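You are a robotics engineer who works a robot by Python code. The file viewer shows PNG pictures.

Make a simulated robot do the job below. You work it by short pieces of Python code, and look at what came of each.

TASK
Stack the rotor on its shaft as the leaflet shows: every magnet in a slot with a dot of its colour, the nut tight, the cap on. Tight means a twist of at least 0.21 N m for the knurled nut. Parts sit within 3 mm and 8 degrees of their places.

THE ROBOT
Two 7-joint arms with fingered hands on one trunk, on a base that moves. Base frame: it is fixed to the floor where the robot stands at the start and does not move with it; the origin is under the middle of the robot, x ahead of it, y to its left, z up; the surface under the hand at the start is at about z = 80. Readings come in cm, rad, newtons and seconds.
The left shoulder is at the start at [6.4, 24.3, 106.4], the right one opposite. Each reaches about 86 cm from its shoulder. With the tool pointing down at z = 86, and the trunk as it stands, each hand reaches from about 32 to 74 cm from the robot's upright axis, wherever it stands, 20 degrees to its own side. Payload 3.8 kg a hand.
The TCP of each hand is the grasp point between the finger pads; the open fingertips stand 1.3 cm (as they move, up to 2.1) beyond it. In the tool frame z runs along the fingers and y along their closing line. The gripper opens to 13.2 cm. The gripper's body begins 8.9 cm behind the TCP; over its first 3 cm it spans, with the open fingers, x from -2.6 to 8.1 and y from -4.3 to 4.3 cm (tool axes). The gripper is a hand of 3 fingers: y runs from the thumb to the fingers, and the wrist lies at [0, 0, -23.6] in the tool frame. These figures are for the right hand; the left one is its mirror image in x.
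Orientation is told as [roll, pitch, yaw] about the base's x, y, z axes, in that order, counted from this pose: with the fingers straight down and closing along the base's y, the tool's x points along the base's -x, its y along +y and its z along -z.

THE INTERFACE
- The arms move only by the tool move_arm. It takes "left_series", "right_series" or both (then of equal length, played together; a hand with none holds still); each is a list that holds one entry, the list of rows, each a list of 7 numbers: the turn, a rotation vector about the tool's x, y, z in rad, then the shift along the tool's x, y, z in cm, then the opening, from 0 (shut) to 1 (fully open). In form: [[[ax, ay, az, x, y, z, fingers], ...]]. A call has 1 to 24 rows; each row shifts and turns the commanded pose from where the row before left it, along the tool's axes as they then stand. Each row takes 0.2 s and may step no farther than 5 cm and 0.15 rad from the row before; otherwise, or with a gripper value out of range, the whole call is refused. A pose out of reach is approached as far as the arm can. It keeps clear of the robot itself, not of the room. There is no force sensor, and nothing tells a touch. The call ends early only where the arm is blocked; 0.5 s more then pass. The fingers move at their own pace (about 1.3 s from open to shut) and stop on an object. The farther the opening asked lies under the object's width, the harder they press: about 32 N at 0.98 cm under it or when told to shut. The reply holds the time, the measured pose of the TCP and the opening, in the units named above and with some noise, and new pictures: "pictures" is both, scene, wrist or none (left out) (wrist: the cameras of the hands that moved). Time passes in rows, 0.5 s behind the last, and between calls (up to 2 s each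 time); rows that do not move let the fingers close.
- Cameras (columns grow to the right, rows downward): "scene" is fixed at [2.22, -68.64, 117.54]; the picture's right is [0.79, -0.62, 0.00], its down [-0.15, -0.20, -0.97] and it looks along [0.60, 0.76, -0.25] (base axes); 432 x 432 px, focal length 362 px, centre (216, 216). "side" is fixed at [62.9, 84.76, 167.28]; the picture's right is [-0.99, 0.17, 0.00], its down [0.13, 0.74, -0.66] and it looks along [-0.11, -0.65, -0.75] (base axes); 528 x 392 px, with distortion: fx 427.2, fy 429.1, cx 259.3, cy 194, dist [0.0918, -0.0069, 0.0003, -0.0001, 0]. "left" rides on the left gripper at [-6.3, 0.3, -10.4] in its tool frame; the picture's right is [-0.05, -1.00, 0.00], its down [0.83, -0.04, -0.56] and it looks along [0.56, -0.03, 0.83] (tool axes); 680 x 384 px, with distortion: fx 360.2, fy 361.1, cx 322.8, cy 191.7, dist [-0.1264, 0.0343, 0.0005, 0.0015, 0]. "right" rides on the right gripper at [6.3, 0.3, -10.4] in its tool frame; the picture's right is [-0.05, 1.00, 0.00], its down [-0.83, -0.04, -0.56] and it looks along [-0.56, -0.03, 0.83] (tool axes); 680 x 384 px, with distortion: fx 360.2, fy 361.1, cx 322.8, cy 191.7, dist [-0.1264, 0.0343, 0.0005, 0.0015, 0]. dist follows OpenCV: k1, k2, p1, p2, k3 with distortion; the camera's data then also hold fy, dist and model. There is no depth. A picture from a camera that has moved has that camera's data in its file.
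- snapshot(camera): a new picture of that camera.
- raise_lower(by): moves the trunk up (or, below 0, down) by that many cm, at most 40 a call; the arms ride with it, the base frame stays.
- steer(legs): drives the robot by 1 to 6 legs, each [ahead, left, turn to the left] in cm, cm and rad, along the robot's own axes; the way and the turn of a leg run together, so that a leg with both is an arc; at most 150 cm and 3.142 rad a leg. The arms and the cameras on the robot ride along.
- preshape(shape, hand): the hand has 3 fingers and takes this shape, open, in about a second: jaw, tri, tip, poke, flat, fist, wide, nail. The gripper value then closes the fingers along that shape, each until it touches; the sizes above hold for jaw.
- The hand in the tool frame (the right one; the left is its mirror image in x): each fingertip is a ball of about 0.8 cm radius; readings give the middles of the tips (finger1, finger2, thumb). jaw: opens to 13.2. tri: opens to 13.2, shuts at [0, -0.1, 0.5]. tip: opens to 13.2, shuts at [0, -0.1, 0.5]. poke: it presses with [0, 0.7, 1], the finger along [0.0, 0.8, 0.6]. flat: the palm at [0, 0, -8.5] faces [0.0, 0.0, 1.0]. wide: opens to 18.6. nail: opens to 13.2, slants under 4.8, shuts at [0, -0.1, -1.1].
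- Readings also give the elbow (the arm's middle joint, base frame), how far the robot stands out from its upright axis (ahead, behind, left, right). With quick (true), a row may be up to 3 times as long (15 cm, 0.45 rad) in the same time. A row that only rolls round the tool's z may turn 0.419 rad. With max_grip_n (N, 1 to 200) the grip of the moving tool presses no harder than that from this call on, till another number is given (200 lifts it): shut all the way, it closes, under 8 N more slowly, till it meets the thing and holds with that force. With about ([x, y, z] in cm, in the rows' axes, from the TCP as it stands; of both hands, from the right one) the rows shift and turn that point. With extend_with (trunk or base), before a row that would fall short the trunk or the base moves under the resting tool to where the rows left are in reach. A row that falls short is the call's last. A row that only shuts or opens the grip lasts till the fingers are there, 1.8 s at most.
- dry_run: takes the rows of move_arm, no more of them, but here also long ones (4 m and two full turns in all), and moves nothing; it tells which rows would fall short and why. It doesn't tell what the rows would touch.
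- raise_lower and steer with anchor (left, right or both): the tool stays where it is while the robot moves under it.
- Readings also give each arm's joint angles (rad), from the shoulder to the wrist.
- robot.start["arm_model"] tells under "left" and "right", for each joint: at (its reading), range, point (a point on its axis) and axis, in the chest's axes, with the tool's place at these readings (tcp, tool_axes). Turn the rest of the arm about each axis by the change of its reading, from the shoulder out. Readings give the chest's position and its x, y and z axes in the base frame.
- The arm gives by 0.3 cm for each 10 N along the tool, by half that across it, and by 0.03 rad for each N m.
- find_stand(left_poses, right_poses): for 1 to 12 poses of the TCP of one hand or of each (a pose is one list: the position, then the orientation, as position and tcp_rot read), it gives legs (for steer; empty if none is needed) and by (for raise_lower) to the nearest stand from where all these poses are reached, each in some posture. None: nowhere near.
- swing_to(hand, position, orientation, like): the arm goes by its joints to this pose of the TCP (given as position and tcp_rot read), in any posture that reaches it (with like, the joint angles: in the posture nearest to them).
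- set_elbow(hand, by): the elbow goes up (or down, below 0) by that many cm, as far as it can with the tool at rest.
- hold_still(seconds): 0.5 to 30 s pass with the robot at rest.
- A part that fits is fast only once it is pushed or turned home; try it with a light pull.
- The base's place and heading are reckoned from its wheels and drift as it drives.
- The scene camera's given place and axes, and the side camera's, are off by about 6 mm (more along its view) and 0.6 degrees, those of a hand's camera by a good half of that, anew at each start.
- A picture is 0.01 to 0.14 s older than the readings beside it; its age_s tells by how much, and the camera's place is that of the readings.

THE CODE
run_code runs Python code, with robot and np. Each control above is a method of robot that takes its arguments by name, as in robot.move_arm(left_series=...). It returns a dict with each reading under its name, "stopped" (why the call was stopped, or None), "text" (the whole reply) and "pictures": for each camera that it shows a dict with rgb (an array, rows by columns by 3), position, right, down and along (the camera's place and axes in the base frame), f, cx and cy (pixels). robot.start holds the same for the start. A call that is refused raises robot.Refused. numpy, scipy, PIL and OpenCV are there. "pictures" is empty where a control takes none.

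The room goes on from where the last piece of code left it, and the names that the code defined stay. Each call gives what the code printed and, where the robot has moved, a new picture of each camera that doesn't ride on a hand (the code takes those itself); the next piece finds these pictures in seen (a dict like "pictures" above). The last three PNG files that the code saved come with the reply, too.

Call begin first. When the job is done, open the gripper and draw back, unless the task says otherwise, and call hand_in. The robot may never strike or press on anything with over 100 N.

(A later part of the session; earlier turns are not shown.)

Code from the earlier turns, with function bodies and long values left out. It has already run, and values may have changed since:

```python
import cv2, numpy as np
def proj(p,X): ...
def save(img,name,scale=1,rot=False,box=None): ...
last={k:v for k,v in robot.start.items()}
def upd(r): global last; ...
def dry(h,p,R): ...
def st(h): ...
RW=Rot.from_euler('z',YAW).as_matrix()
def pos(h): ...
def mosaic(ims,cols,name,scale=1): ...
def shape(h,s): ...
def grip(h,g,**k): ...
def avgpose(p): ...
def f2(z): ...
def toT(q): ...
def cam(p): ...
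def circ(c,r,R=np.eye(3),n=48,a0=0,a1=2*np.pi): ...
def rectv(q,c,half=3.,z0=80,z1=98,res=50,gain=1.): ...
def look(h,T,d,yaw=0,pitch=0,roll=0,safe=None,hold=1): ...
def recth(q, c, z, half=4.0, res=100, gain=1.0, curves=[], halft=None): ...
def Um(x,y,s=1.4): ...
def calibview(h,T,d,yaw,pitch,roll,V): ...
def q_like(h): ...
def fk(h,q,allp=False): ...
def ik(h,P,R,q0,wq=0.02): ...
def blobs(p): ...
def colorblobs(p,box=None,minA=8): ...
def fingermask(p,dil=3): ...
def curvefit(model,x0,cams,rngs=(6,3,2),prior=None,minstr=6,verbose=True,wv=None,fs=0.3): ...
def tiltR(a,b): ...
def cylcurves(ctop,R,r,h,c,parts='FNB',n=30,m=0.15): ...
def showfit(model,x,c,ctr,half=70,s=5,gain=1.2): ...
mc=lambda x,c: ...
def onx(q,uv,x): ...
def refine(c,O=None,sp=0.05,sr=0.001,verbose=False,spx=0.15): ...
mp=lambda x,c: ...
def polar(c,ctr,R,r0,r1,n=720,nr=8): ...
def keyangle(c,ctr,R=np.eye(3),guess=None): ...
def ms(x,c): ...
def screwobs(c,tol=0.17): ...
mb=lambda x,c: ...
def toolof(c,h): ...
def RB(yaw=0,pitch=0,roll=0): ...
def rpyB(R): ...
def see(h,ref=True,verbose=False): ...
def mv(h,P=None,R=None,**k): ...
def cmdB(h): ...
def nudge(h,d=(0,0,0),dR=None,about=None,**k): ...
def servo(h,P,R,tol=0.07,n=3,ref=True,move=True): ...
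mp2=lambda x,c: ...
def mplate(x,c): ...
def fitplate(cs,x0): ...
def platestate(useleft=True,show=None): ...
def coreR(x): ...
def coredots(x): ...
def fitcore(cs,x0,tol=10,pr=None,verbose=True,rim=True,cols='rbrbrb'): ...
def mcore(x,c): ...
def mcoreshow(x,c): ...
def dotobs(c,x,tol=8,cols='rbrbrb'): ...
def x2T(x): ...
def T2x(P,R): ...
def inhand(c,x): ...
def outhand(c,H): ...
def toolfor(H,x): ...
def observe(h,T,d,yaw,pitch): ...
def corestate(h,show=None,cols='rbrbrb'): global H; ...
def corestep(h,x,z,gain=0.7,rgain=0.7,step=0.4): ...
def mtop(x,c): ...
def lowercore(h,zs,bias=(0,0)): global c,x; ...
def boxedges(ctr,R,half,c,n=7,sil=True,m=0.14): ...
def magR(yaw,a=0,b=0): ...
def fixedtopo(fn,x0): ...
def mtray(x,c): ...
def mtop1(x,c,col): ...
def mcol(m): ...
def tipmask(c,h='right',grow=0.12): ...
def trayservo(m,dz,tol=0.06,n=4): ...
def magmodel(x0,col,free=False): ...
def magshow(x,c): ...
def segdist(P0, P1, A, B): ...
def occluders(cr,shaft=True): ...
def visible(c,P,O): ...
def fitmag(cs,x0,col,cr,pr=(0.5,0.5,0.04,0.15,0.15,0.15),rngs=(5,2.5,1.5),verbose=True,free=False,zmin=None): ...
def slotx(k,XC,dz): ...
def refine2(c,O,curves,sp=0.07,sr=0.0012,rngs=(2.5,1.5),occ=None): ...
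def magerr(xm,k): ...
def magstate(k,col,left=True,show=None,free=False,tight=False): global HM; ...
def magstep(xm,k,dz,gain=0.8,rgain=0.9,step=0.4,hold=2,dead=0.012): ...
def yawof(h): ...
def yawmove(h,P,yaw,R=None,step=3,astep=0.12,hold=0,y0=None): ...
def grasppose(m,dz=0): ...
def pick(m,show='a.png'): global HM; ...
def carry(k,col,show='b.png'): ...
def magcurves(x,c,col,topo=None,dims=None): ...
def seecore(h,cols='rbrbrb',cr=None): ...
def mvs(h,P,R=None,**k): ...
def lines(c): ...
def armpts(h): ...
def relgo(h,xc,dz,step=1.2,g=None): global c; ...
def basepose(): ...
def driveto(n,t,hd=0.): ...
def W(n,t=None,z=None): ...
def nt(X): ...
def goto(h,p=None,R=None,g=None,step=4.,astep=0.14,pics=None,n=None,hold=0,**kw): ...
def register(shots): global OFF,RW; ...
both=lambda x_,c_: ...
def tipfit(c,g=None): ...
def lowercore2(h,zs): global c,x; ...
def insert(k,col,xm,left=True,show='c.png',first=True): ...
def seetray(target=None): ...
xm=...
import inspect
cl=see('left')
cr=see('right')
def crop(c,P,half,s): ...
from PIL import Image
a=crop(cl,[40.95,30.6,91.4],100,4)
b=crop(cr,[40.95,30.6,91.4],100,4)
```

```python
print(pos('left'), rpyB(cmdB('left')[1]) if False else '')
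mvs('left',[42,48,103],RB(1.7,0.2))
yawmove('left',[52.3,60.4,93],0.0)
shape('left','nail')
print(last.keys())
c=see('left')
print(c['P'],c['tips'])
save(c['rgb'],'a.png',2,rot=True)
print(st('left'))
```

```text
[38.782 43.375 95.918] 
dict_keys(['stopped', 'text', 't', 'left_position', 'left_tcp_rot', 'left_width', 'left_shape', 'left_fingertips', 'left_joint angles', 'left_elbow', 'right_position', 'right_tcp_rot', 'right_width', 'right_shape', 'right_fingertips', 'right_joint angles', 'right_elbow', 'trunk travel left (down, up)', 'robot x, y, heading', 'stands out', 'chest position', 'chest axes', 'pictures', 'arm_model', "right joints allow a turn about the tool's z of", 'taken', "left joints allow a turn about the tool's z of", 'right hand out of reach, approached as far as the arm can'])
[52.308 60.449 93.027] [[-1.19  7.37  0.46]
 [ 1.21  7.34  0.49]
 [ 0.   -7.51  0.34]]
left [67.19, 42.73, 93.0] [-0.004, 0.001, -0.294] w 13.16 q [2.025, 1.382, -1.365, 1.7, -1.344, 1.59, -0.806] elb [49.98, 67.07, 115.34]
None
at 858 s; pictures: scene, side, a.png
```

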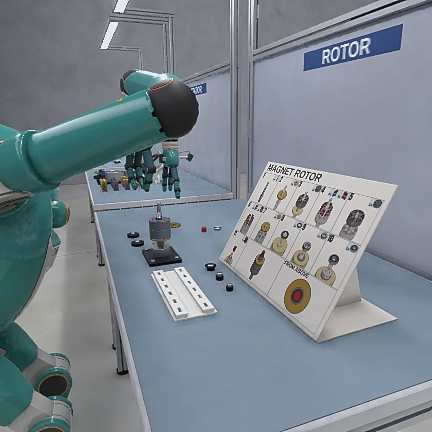

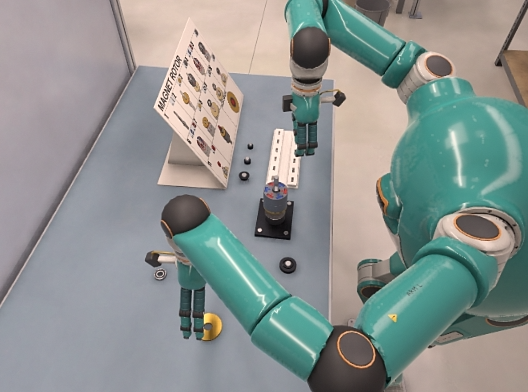

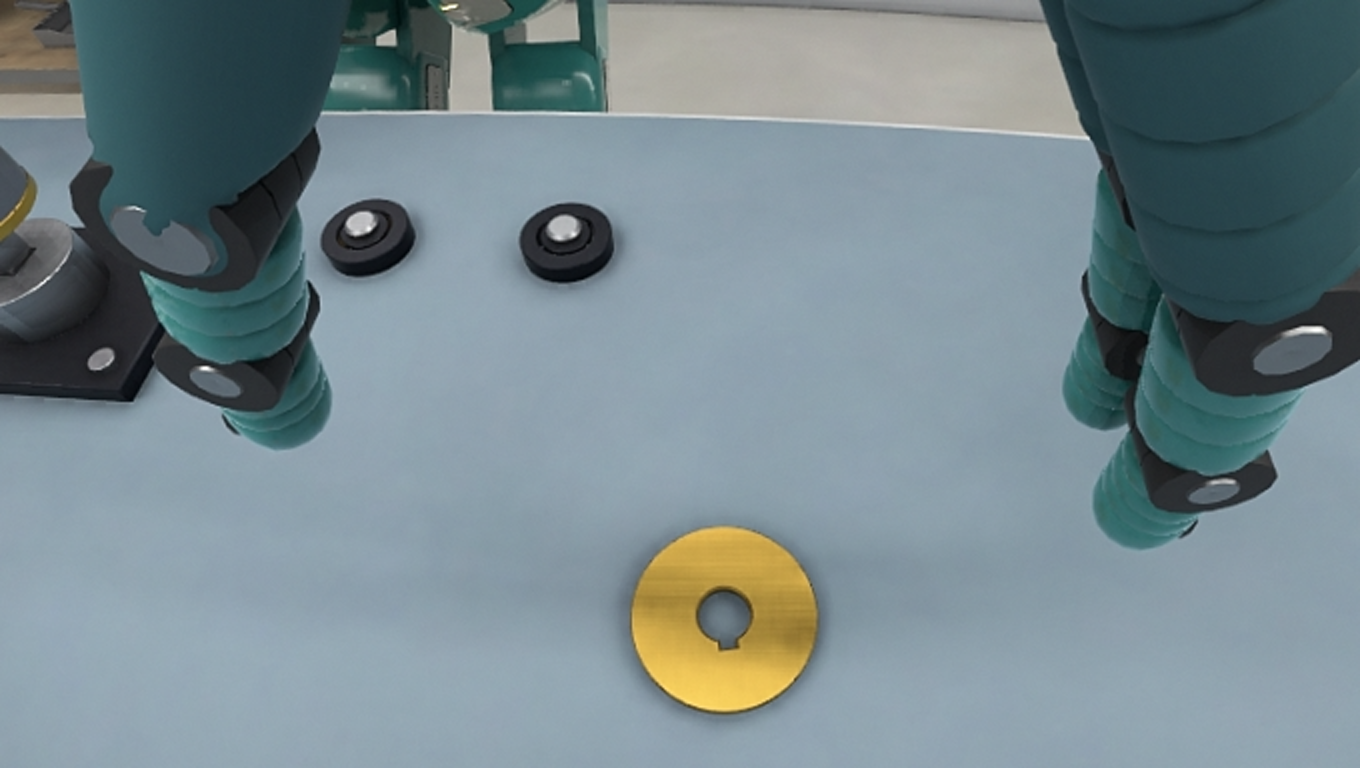

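```python
c0=c
r=fitplate([c0],[52.3,60.4,80.63,0,0]); print(r)
ims=[]
for g in [0.6,0.5,0.42,0.35,0.28,0.2,0.1]:
    grip('left',g)
    c=see('left',ref=False)
    print(g,last['left_width'],np.round(c['tips'],2).tolist())
    ims.append(c['rgb'][::-1,::-1][60:340,140:560])
mosaic(ims,3,'a.png',1.5)
```

```text
fit [52.183 60.97  80.632  0.003  0.013] n 77 mad 0.06
[52.183 60.97  80.632  0.003  0.013]
0.6 7.91 [[-1.25, 4.67, 0.46], [1.19, 4.65, 0.57], [0.05, -4.89, 0.38]]
0.5 6.8 [[-1.1, 3.39, 0.09], [1.17, 3.56, 0.19], [0.05, -3.41, 0.19]]
0.42 5.58 [[-1.21, 3.44, -0.6], [1.25, 3.45, -0.53], [-0.03, -3.63, -0.64]]
0.35 4.47 [[-1.28, 3.06, -1.1], [1.21, 3.07, -1.15], [0.02, -3.21, -1.16]]
0.28 3.59 [[-1.24, 2.65, -1.14], [1.15, 2.51, -1.2], [-0.03, -2.53, -1.36]]
0.2 2.66 [[-1.19, 2.13, -1.24], [1.2, 2.06, -1.1], [-0.06, -2.15, -1.27]]
0.1 1.37 [[-1.19, 1.33, -1.12], [1.15, 1.41, -1.02], [0.03, -1.64, -1.24]]
at 867 s; pictures: scene, side, a.png
```

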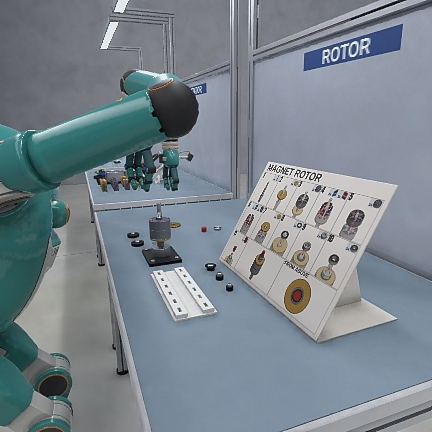

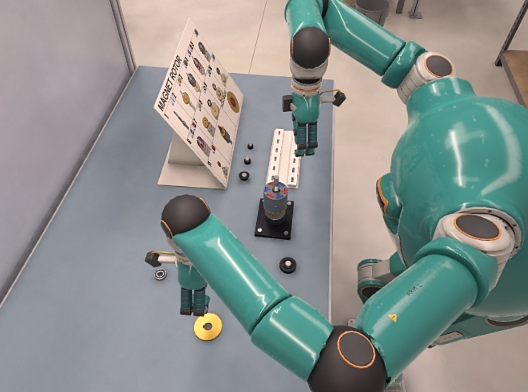

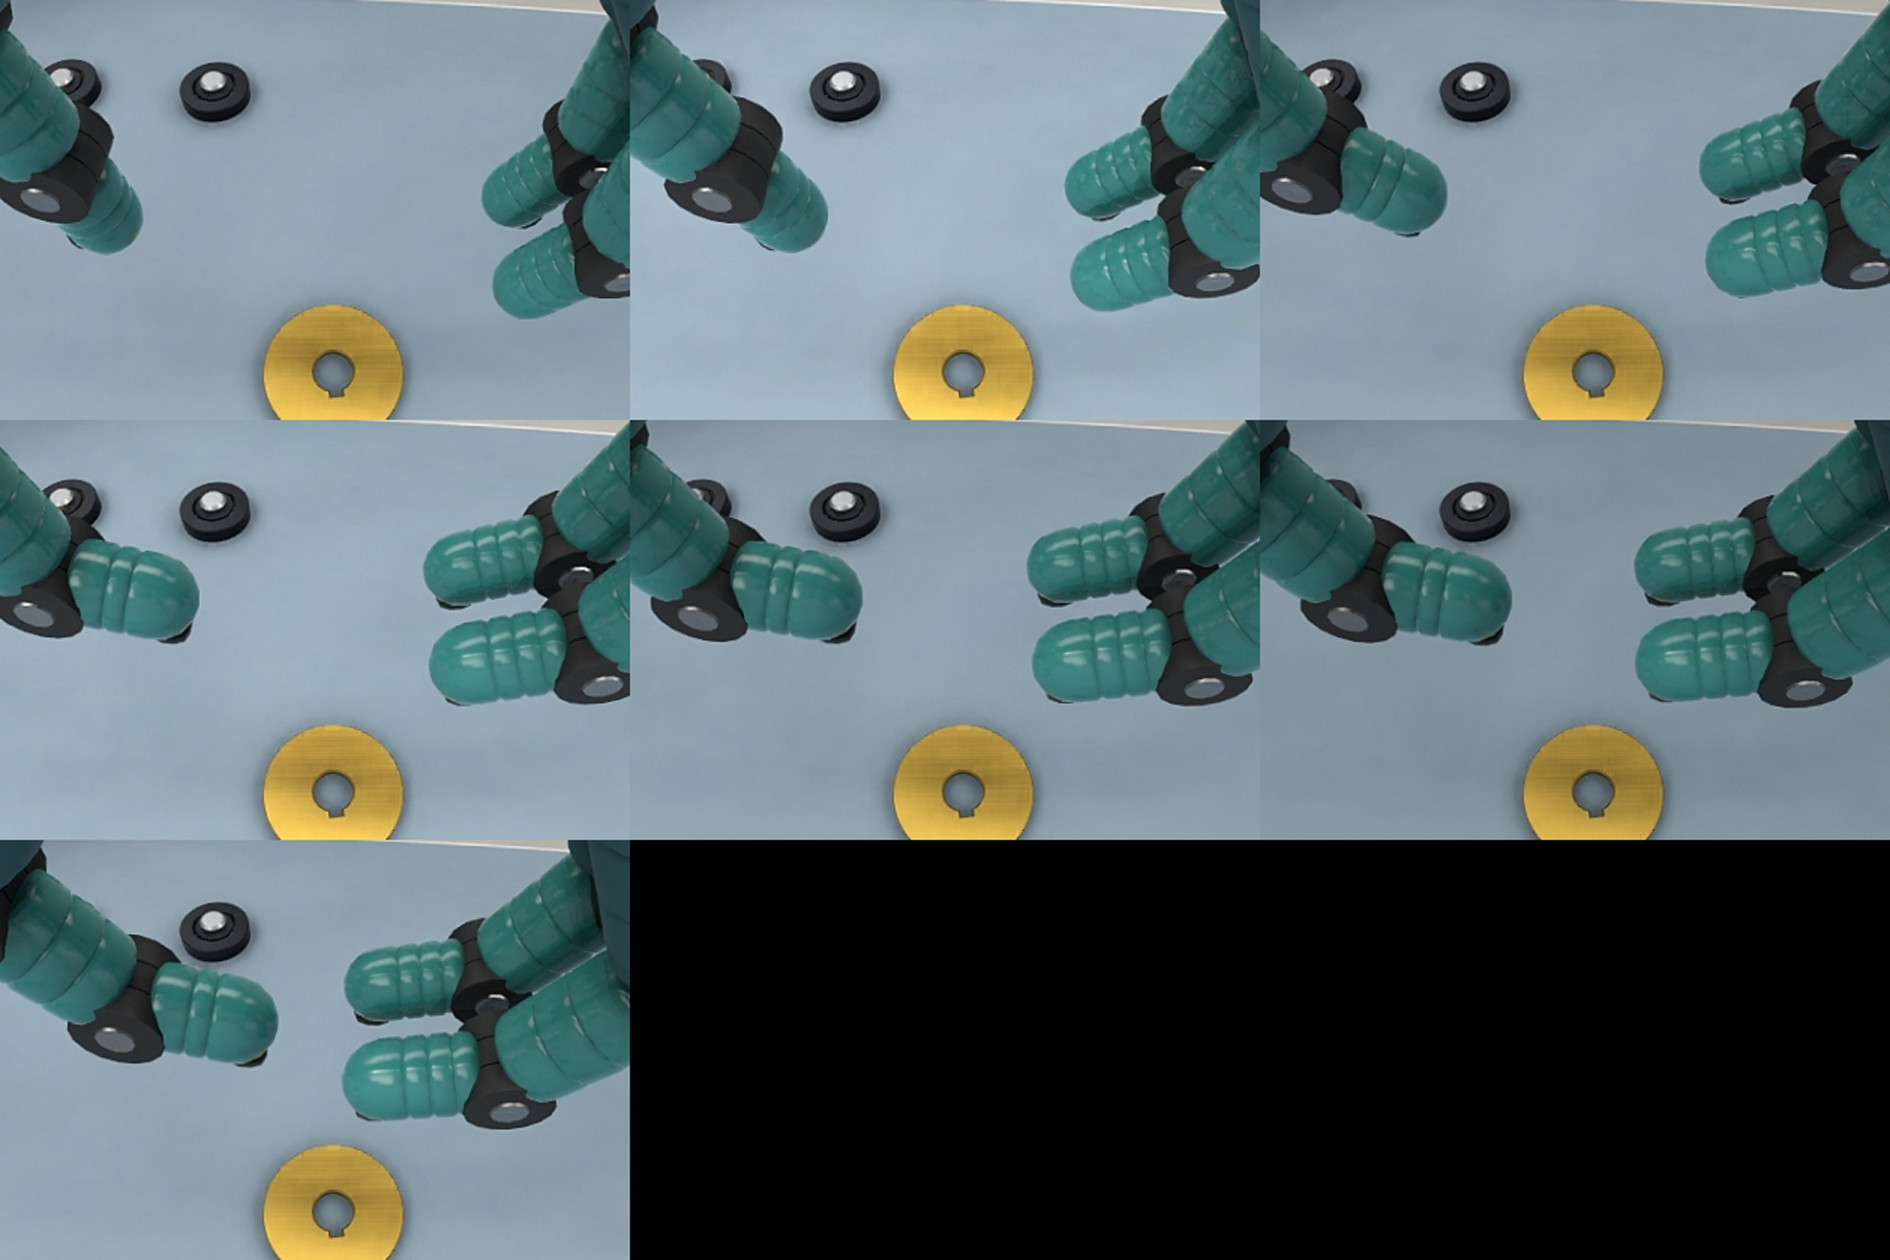

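```python
mvs('left',[46,46,97],RB(1.57))
# right camera looks along +t at the left fingertips
print(dry('right',W(np.array([46,33,99.])),RW@RB(1.57,-0.75)))
observe('right',[46,46,97.5],15,1.57,-0.75) if False else None
R=RB(1.57,-0.75)
print(np.round(R,2))
cp=np.array([46,33,99.])+R@np.array([6.3,0.3,-10.4]); print(cp, R@np.array([-0.56,-0.03,0.83]))
```

```text
{'stopped': None, 'text': 'every row is in reach\nright fingertips at the last pose, as now bent (base frame): [[51.2, 18.2, 97.8], [51.8, 19.8, 99.5], [55.2, 17.8, 98.7]]', 'every row is in reach': '', 'right fingertips at the last pose, as now bent (base frame)': [[51.2, 18.2, 97.8], [51.8, 19.8, 99.5], [55.2, 17.8, 98.7]], 'pictures': {}}
[[-0.   -1.    0.  ]
 [-0.73  0.    0.68]
 [-0.68  0.   -0.73]]
[ 45.691  21.302 102.315] [ 0.031  0.975 -0.226]
at 870 s; pictures: scene, side
```

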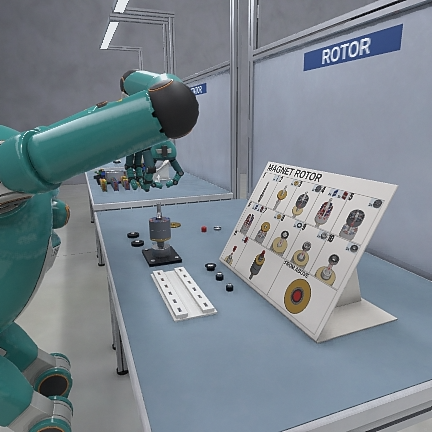

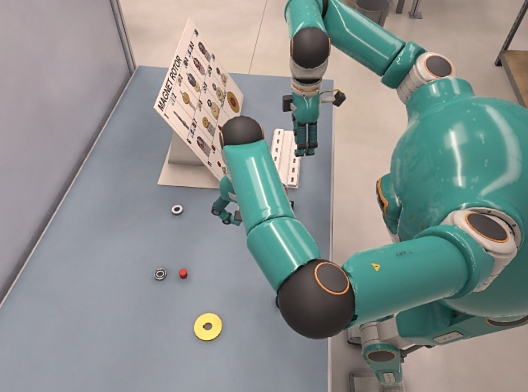

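```python
mvs('left',[45,44,105],RB(1.57))
mvs('right',[40,27,105],RB(0.8,-0.3))
grip('right',1.0)
mvs('right',[45,35,105],RB(1.57,-0.8))
ims=[]
for g in [0.58,0.54,0.51,0.48,0.45,0.42,0.39,0.36]:
    grip('left',g)
    upd(robot.hold_still(seconds=0.6))
    c=see('left',ref=False)
    print(g,last['left_width'],np.round(c['tips'],2).tolist())
    cr=see('right',ref=False)
    u=np.array(proj(cr,np.array([45,44,105.]))).ravel().astype(int)
    ims.append(cr['rgb'][u[1]-35:u[1]+55,u[0]-115:u[0]+115][::-1,::-1])
mosaic(ims,2,'a.png',3.8)
```

```text
0.58 7.73 [[-1.27, 4.72, 0.51], [1.25, 4.56, 0.54], [0.08, -4.66, 0.35]]
0.54 7.1 [[-1.17, 4.4, 0.47], [1.18, 4.33, 0.58], [-0.03, -4.45, 0.23]]
0.51 6.73 [[-1.2, 3.89, 0.29], [1.22, 3.95, 0.24], [-0.04, -4.19, 0.08]]
0.48 6.5 [[-1.18, 3.68, -0.02], [1.2, 3.66, 0.04], [0.04, -3.52, -0.15]]
0.45 5.9 [[-1.11, 3.78, -0.31], [1.18, 3.82, -0.38], [0.02, -3.9, -0.44]]
0.42 5.34 [[-1.18, 3.53, -0.68], [1.24, 3.57, -0.59], [-0.02, -3.57, -0.75]]
0.39 5.07 [[-1.21, 3.33, -0.83], [1.18, 3.26, -0.81], [-0.05, -3.47, -1.08]]
0.36 4.83 [[-1.24, 3.06, -1.02], [1.22, 3.17, -1.06], [0.08, -3.32, -1.18]]
at 888 s; pictures: scene, side, a.png
```

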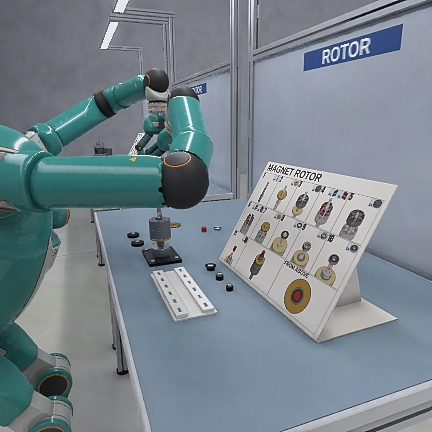

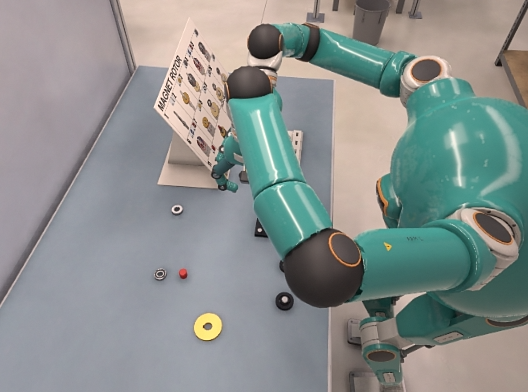

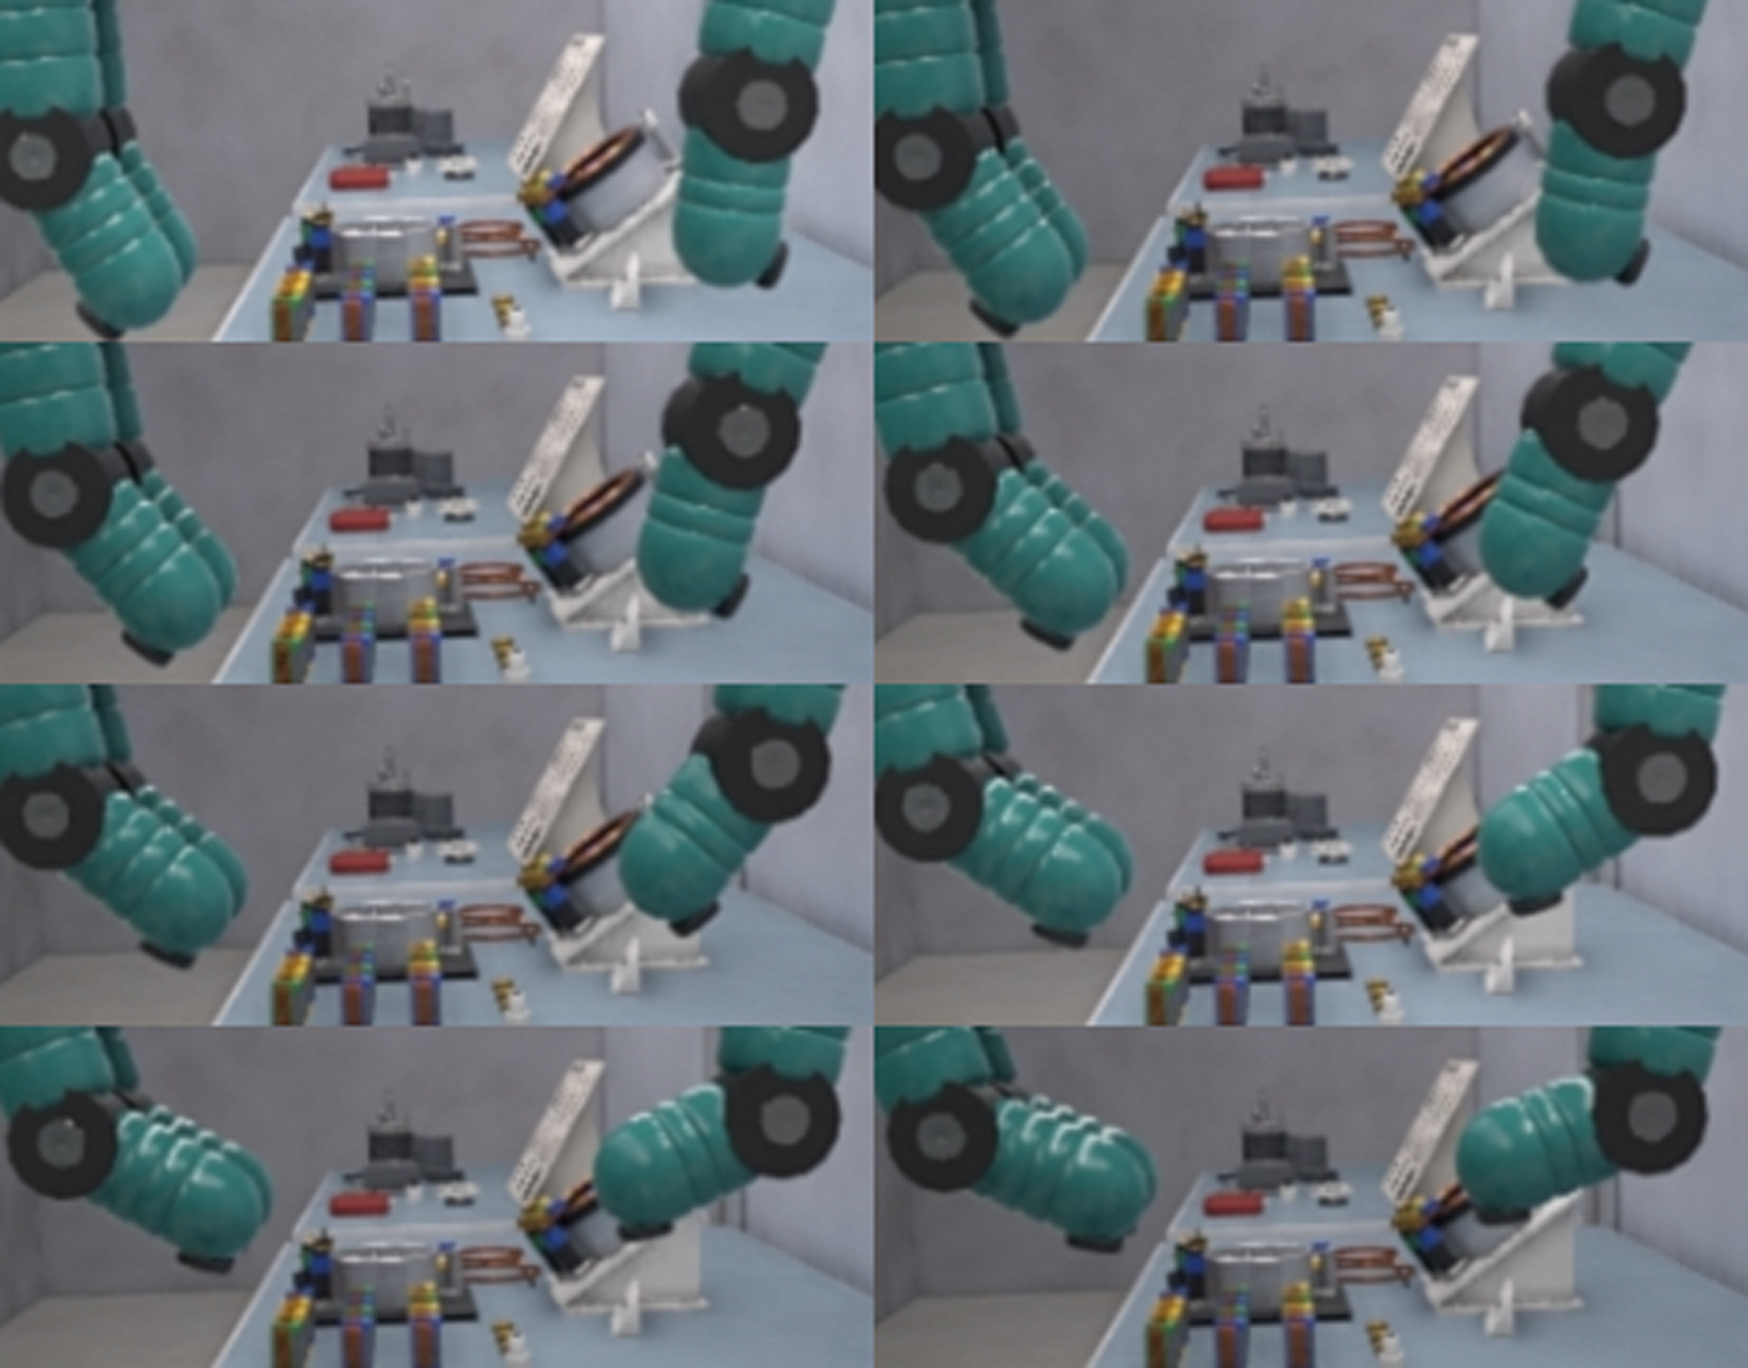

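```python
mvs('right',[45,26,104],RB(1.4,-0.6))
grip('left',0.42)
mvs('left',[50,56,96],RB(1.0))
yawmove('left',[52.2,60.9,86],-1.57)
c1=see('left')
xp=fitplate([c0,c1],[52.2,60.9,80.63,0,0])
print(keyangle(c0,xp[:3],guess=0), keyangle(c1,xp[:3],guess=0))
print(st('left'))
for P,yaw,pitch in [([50,42,88],1.4,-0.6),([48,44,88],1.3,-0.6)]:
    print(dry('right',W(np.array(P,float)),RW@RB(yaw,pitch))['text'])
save(c1['rgb'],'a.png',2,rot=True)
```

```text
fit [52.138 60.947 80.485  0.047  0.046] n 144 mad 0.23
(np.float64(11.959566396265203), np.float32(38.449806)) (np.float64(14.367878046664453), np.float32(34.069332))
left [67.37, 42.98, 86.05] [0.005, -0.002, -1.862] w 5.52 q [1.855, 1.368, -1.34, 1.74, -1.447, 1.471, -2.358] elb [50.36, 67.7, 112.42]
None
every row is in reach
right fingertips at the last pose, as now bent (base frame): [[52.8, 28.2, 86.9], [53.7, 29.9, 88.3], [66.6, 22.3, 87.6]]
every row is in reach
right fingertips at the last pose, as now bent (base frame): [[51.7, 31.4, 86.9], [52.8, 33.0, 88.2], [64.9, 24.2, 87.6]]
at 896 s; pictures: scene, side, a.png
```

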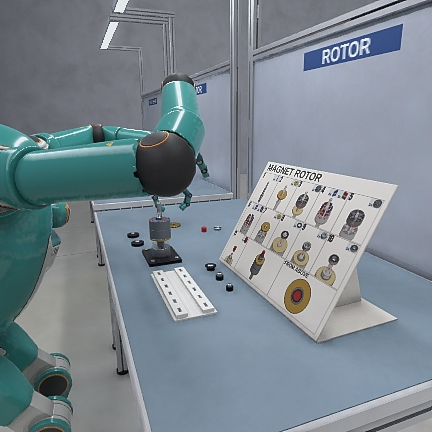

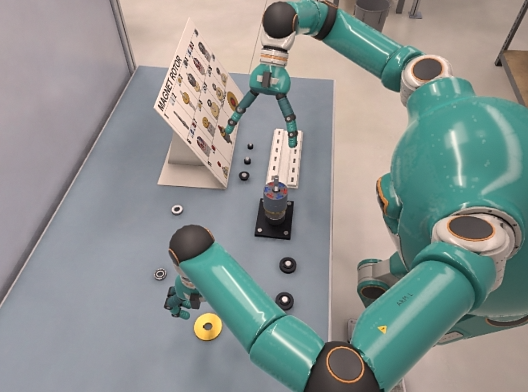

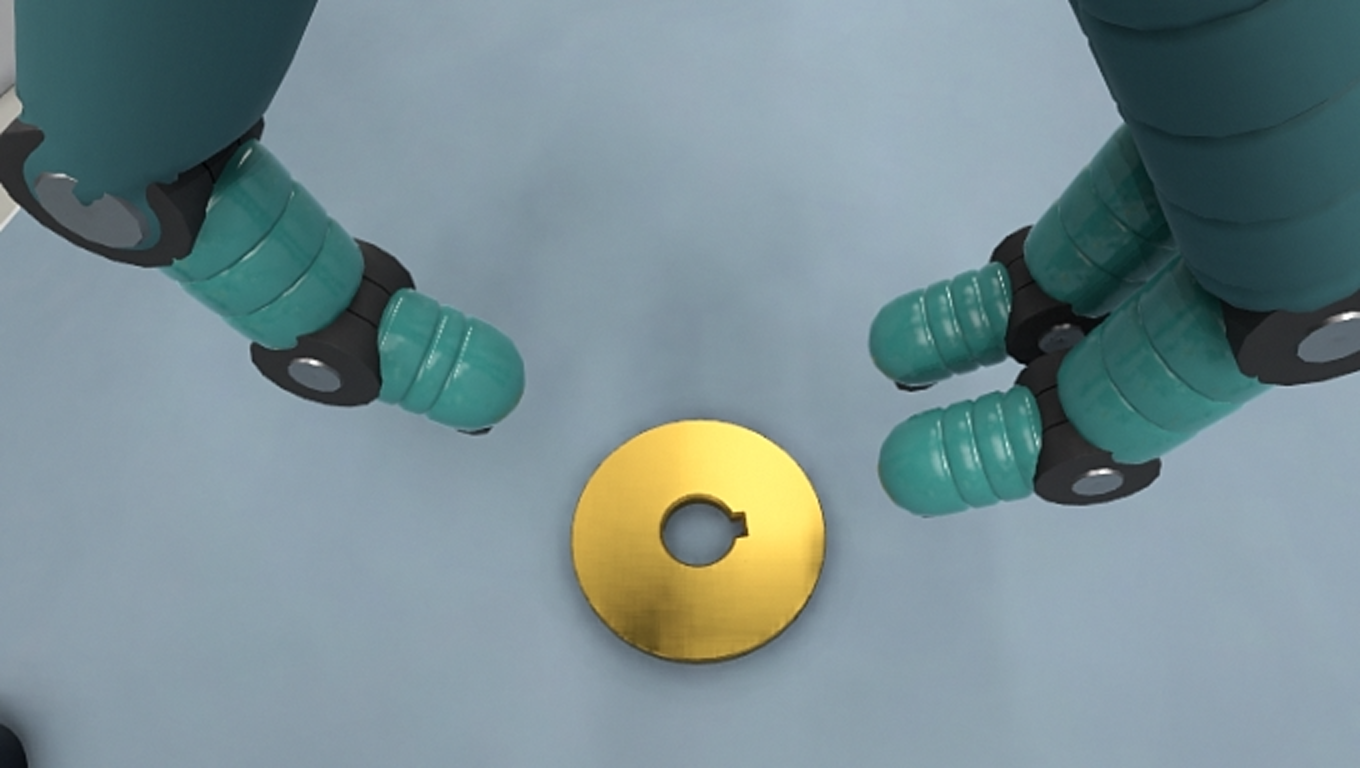

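```python
fitplate([c1],[52.2,60.9,80.63,0,0])
mvs('right',[53,40,100],RB(1.4,-0.6))
mvs('right',[54,44,87],RB(1.5,-0.7))
YP=-1.57+0.23
mv('left',[52.15,60.95,82.0],RB(YP),step=1.5)
c2=see('left'); cr=see('right')
x2=fitplate([c2],[52.15,60.95,80.6,0,0])
print(c2['P'],rpyB(c2['R']), c2['R'].T@(x2[:3]-c2['P']))
print(fitplate([cr],[52.15,60.95,80.6,0,0]))
a=showfit(mplate,x2,c2,x2[:3],half=140,s=3)
b=crop(cr,[52.15,60.95,81.5],70,6)[::-1,::-1]
mosaic([np.array(a),b],2,'a.png')
```

```text
fit [52.061 60.994 80.486  0.02  -0.002] n 74 mad 0.09
fit [52.082 60.947 80.489  0.02   0.015] n 77 mad 0.17
[52.19  60.911 82.002] [-1.341 -0.002  0.002] [ 0.064 -0.1    1.513]
fit [52.109 61.204 80.447  0.019 -0.001] n 77 mad 0.07
[52.109 61.204 80.447  0.019 -0.001]
at 900 s; pictures: scene, side, a.png
```

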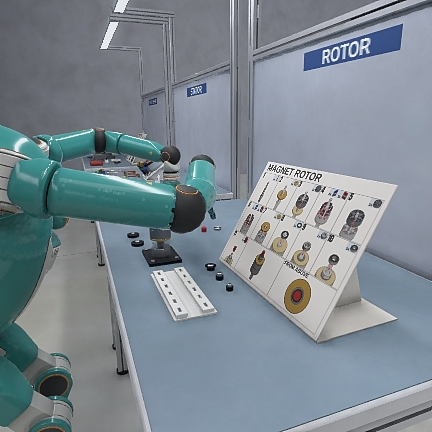

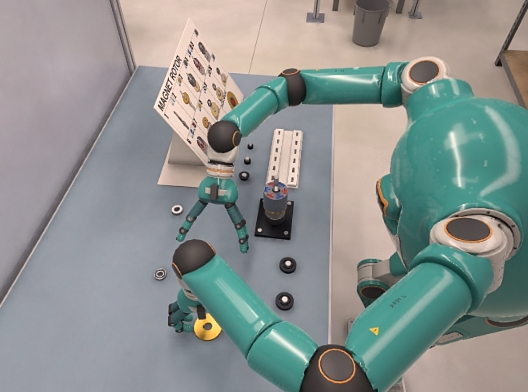

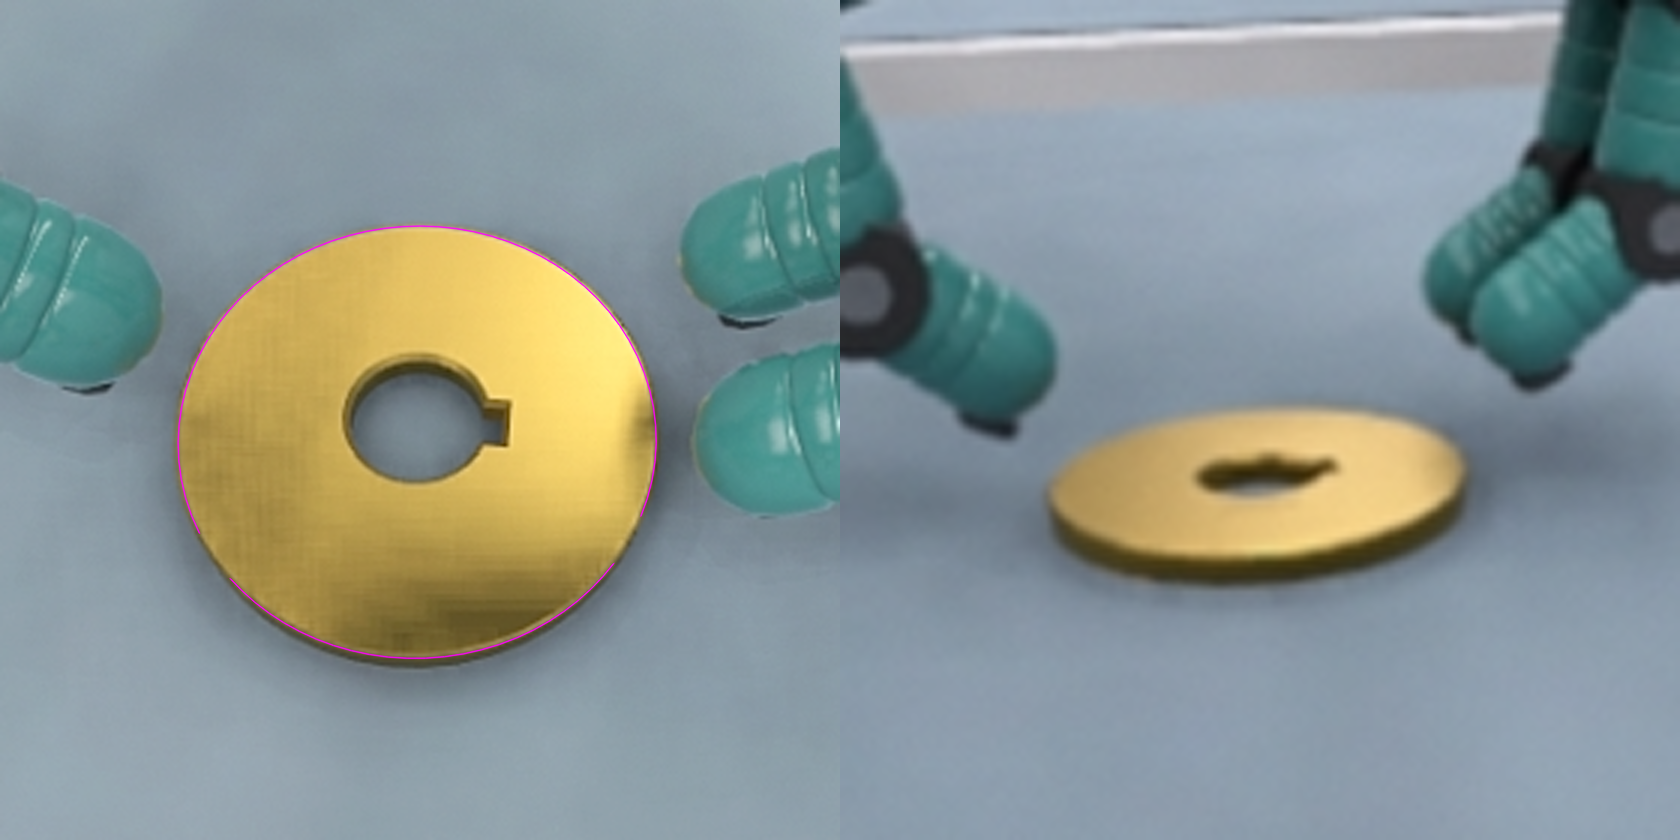

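```python
def two(T,half1=140,s1=3,half2=70,s2=6,name='a.png',hl='left',hr='right'):
    cl=see(hl); cr=see(hr)
    a=crop(cl,T,half1,s1)[::-1,::-1]; b=crop(cr,T,half2,s2)[::-1,::-1]
    mosaic([a,b],2,name)
    return cl,cr
Rp=RB(YP)
tgt=np.array([52.08,60.96,80.62])-Rp@np.array([0,0.05,0])
mv('left',tgt,Rp,step=0.4)
c2,cr=two([52.1,61,81])
x2=fitplate([c2],[52.1,60.95,80.5,0,0])
print(c2['P'],rpyB(c2['R']), c2['R'].T@(x2[:3]-c2['P']),c2['tips'])
```

```text
fit [52.05  60.961 80.619  0.018  0.008] n 76 mad 0.15
[52.048 60.889 80.753] [-1.343 -0.001  0.003] [0.069 0.017 0.134] [[-1.18  3.61 -0.59]
 [ 1.21  3.62 -0.61]
 [ 0.05 -3.7  -0.71]]
at 901 s; pictures: scene, side, a.png
```

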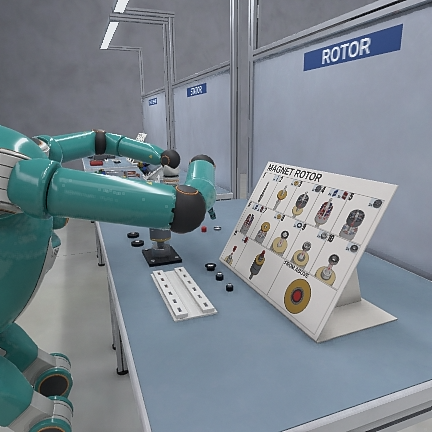

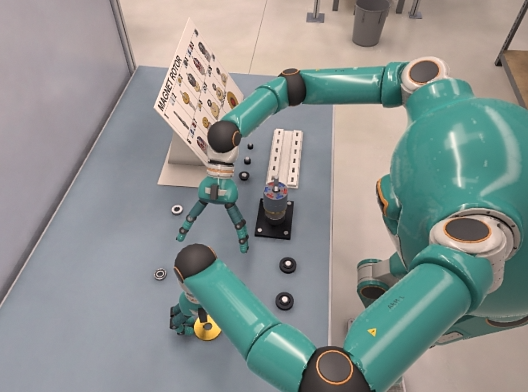

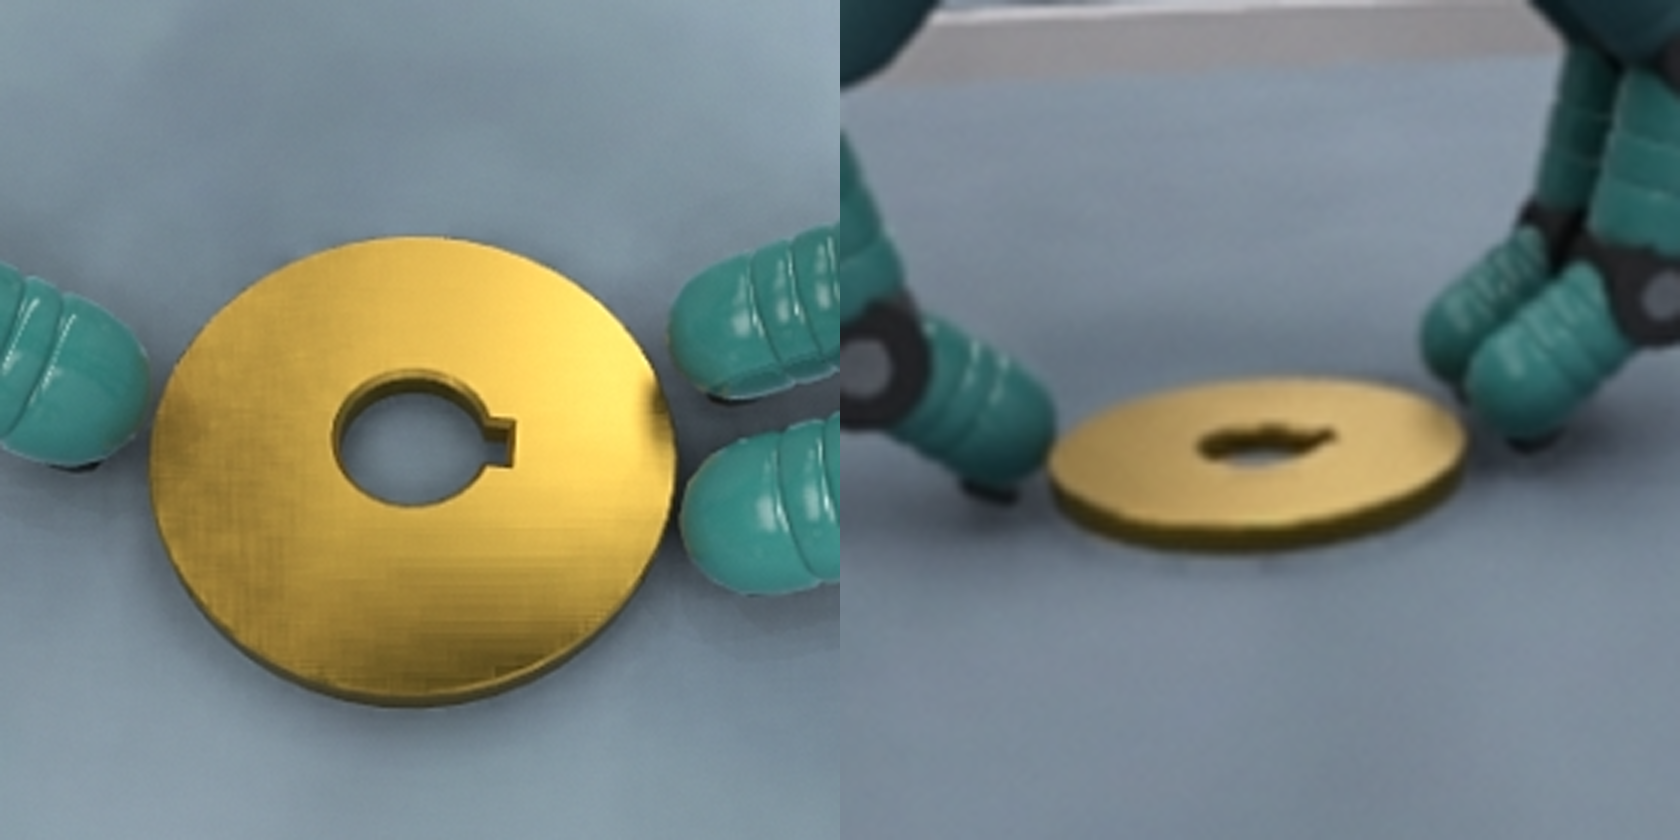

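```python
grip('left',0.39,max_grip_n=5)
nudge('left',[0,0,-0.3],step=0.15)
c2,cr=two([52.1,61,81])
x2=fitplate([c2],[52.1,60.95,80.5,0,0])
print(c2['P'],rpyB(c2['R']), c2['R'].T@(x2[:3]-c2['P']),c2['tips'],last['left_width'])
```

```text
fit [52.079 60.896 80.569  0.017  0.008] n 71 mad 0.11
[52.003 60.907 80.449] [-1.343 -0.001  0.002] [-0.027  0.072 -0.12 ] [[-1.23  3.3  -0.82]
 [ 1.13  3.33 -0.88]
 [ 0.01 -3.53 -1.04]] 5.12
at 903 s; pictures: scene, side, a.png
```

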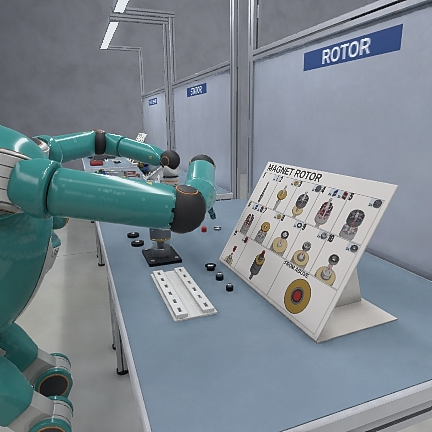

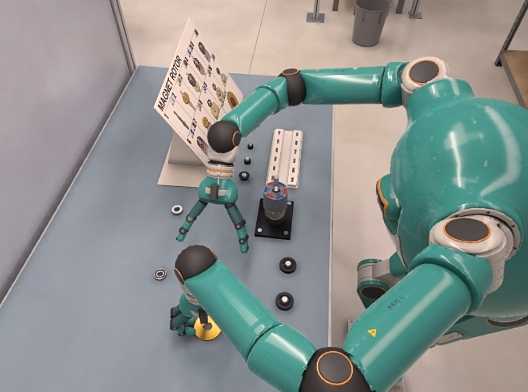

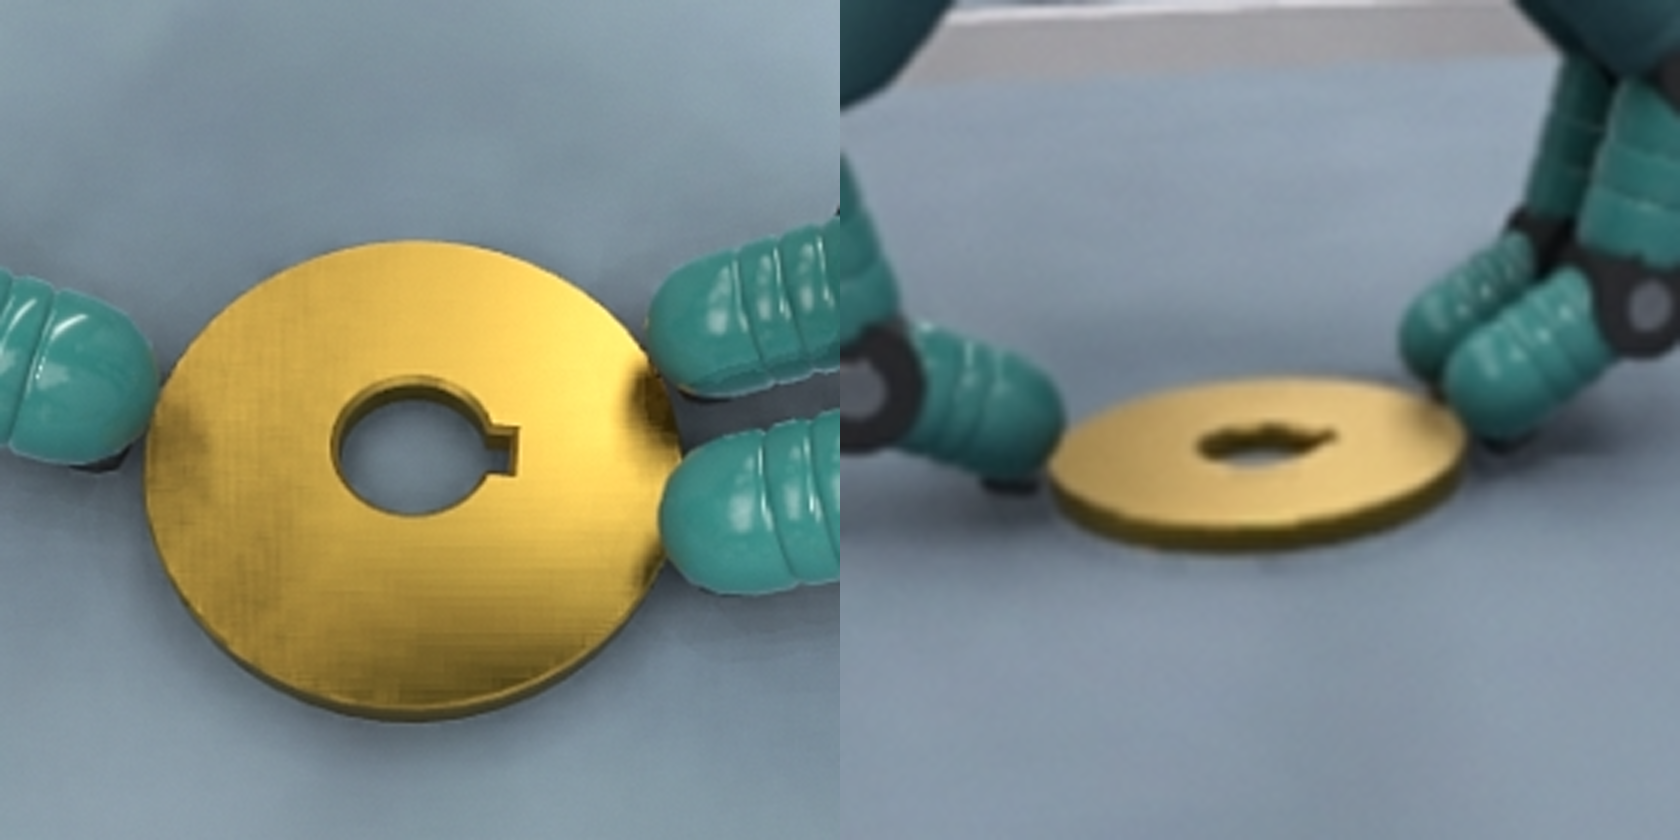

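```python
from scipy.spatial.transform import Rotation as Rot
P0,R0=cmdB('left'); print(P0)
ax=np.cross(R0[:,1],[0,0,1.]); ax/=np.linalg.norm(ax)
R1=Rot.from_rotvec(ax*0.033).as_matrix()@R0
print(R1[:,1])
mv('left',P0+np.array([0,0,-0.28]),R1,step=0.15)
grip('left',0.0,max_grip_n=5)
c2,cr=two([52.1,61,81])
x2=fitplate([c2],[52.1,60.95,80.5,0,0])
print(c2['P'],rpyB(c2['R']), c2['R'].T@(x2[:3]-c2['P']),c2['tips'],last['left_width'])
```

```text
[52.031 60.949 80.32 ]
[0.973 0.229 0.033]
DEV left [ 0.071 -0.043  0.14 ] 1.336
Traceback (most recent call last):
  File "code101", line 6, in <module>
    mv('left',P0+np.array([0,0,-0.28]),R1,step=0.15)
    ~~^^^^^^^^^^^^^^^^^^^^^^^^^^^^^^^^^^^^^^^^^^^^^^
  File "code33", line 12, in mv
    def mv(h,P=None,R=None,**k): return go(h,P,None if R is None else RW@R,**k)
                                        ~~^^^^^^^^^^^^^^^^^^^^^^^^^^^^^^^^^^^^^
  File "code10", line 11, in go
    return goto(h,None if P is None else W(P),R,**k)
  File "code80", line 23, in goto
    if e>1.5 or ea>0.08: sync(h);raise RuntimeError('fell short: '+r['text'][-500:])
                                 ^^^^^^^^^^^^^^^^^^^^^^^^^^^^^^^^^^^^^^^^^^^^^^^^^^^
RuntimeError: fell short: ht_fingertips: [[1.14, 7.44, 0.44], [-1.15, 7.32, 0.54], [-0.02, -7.59, 0.49]]
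right_joint angles: [1.707, 0.642, -1.0, 1.531, 1.543, -1.084, -1.904]
right_elbow: [38.25, -9.25, 100.52]
left joints allow a turn about the tool's z of: [0.873, -5.061]
trunk travel left (down, up): [-37.3, 10.8]
robot x, y, heading: [8.06, 30.41, -0.277]
stands out: [63.4, 28.0, 55.2, 36.9]
chest position: [12.39, 29.37, 107.2]
chest axes: [[0.8558, -0.2466, -0.4548], [0.2769, 0.9609, 0.0], [0.437, -0.126, 0.8906]]
at 904 s; pictures: scene, side
```

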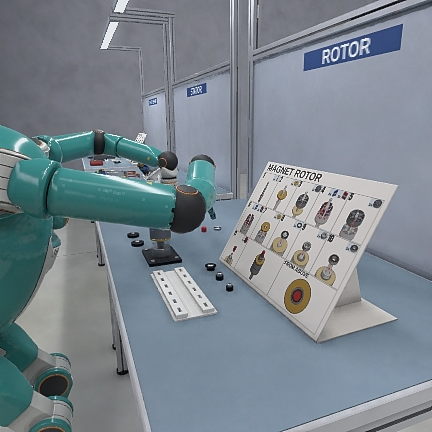

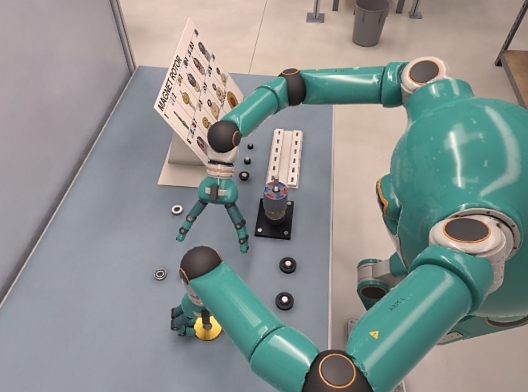

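```python
print(last['text'])
print(cmdB('left'))
c2,cr=two([52.1,61,81])
print(c2['P'],rpyB(c2['R']),c2['tips'],last['left_width'], last['left_tcp_rot'])
```

```text
t: 903.6
left_position: [67.23, 43.12, 80.18]
left_tcp_rot: [0.04, -0.005, -1.631]
left_width: 5.11
left_shape: nail
left_fingertips: [[-1.21, 3.26, -0.85], [1.13, 3.33, -0.88], [0.01, -3.53, -1.04]]
left_joint angles: [1.785, 1.358, -1.407, 1.78, -1.545, 1.326, -2.089]
left_elbow: [50.54, 68.13, 110.01]
right_position: [64.01, 26.34, 86.92]
right_tcp_rot: [-0.002, -0.697, 1.21]
right_width: 13.17
right_shape: tip
right_fingertips: [[1.14, 7.44, 0.44], [-1.15, 7.32, 0.54], [-0.02, -7.59, 0.49]]
right_joint angles: [1.707, 0.642, -1.0, 1.531, 1.543, -1.084, -1.904]
right_elbow: [38.25, -9.25, 100.52]
left joints allow a turn about the tool's z of: [0.873, -5.061]
trunk travel left (down, up): [-37.3, 10.8]
robot x, y, heading: [8.06, 30.41, -0.277]
stands out: [63.4, 28.0, 55.2, 36.9]
chest position: [12.39, 29.37, 107.2]
chest axes: [[0.8558, -0.2466, -0.4548], [0.2769, 0.9609, 0.0], [0.437, -0.126, 0.8906]]
(array([52.103, 60.905, 80.18 ]), array([[ 0.893,  0.449,  0.04 ],
       [ 0.449, -0.894,  0.004],
       [ 0.038,  0.014, -0.999]]))
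[52.504 62.24  80.179] [-0.667 -0.028  0.028] [[-1.21  3.26 -0.85]
 [ 1.13  3.33 -0.88]
 [ 0.01 -3.53 -1.04]] 5.11 [0.04, -0.005, -1.631]
at 904 s; pictures: a.png
```

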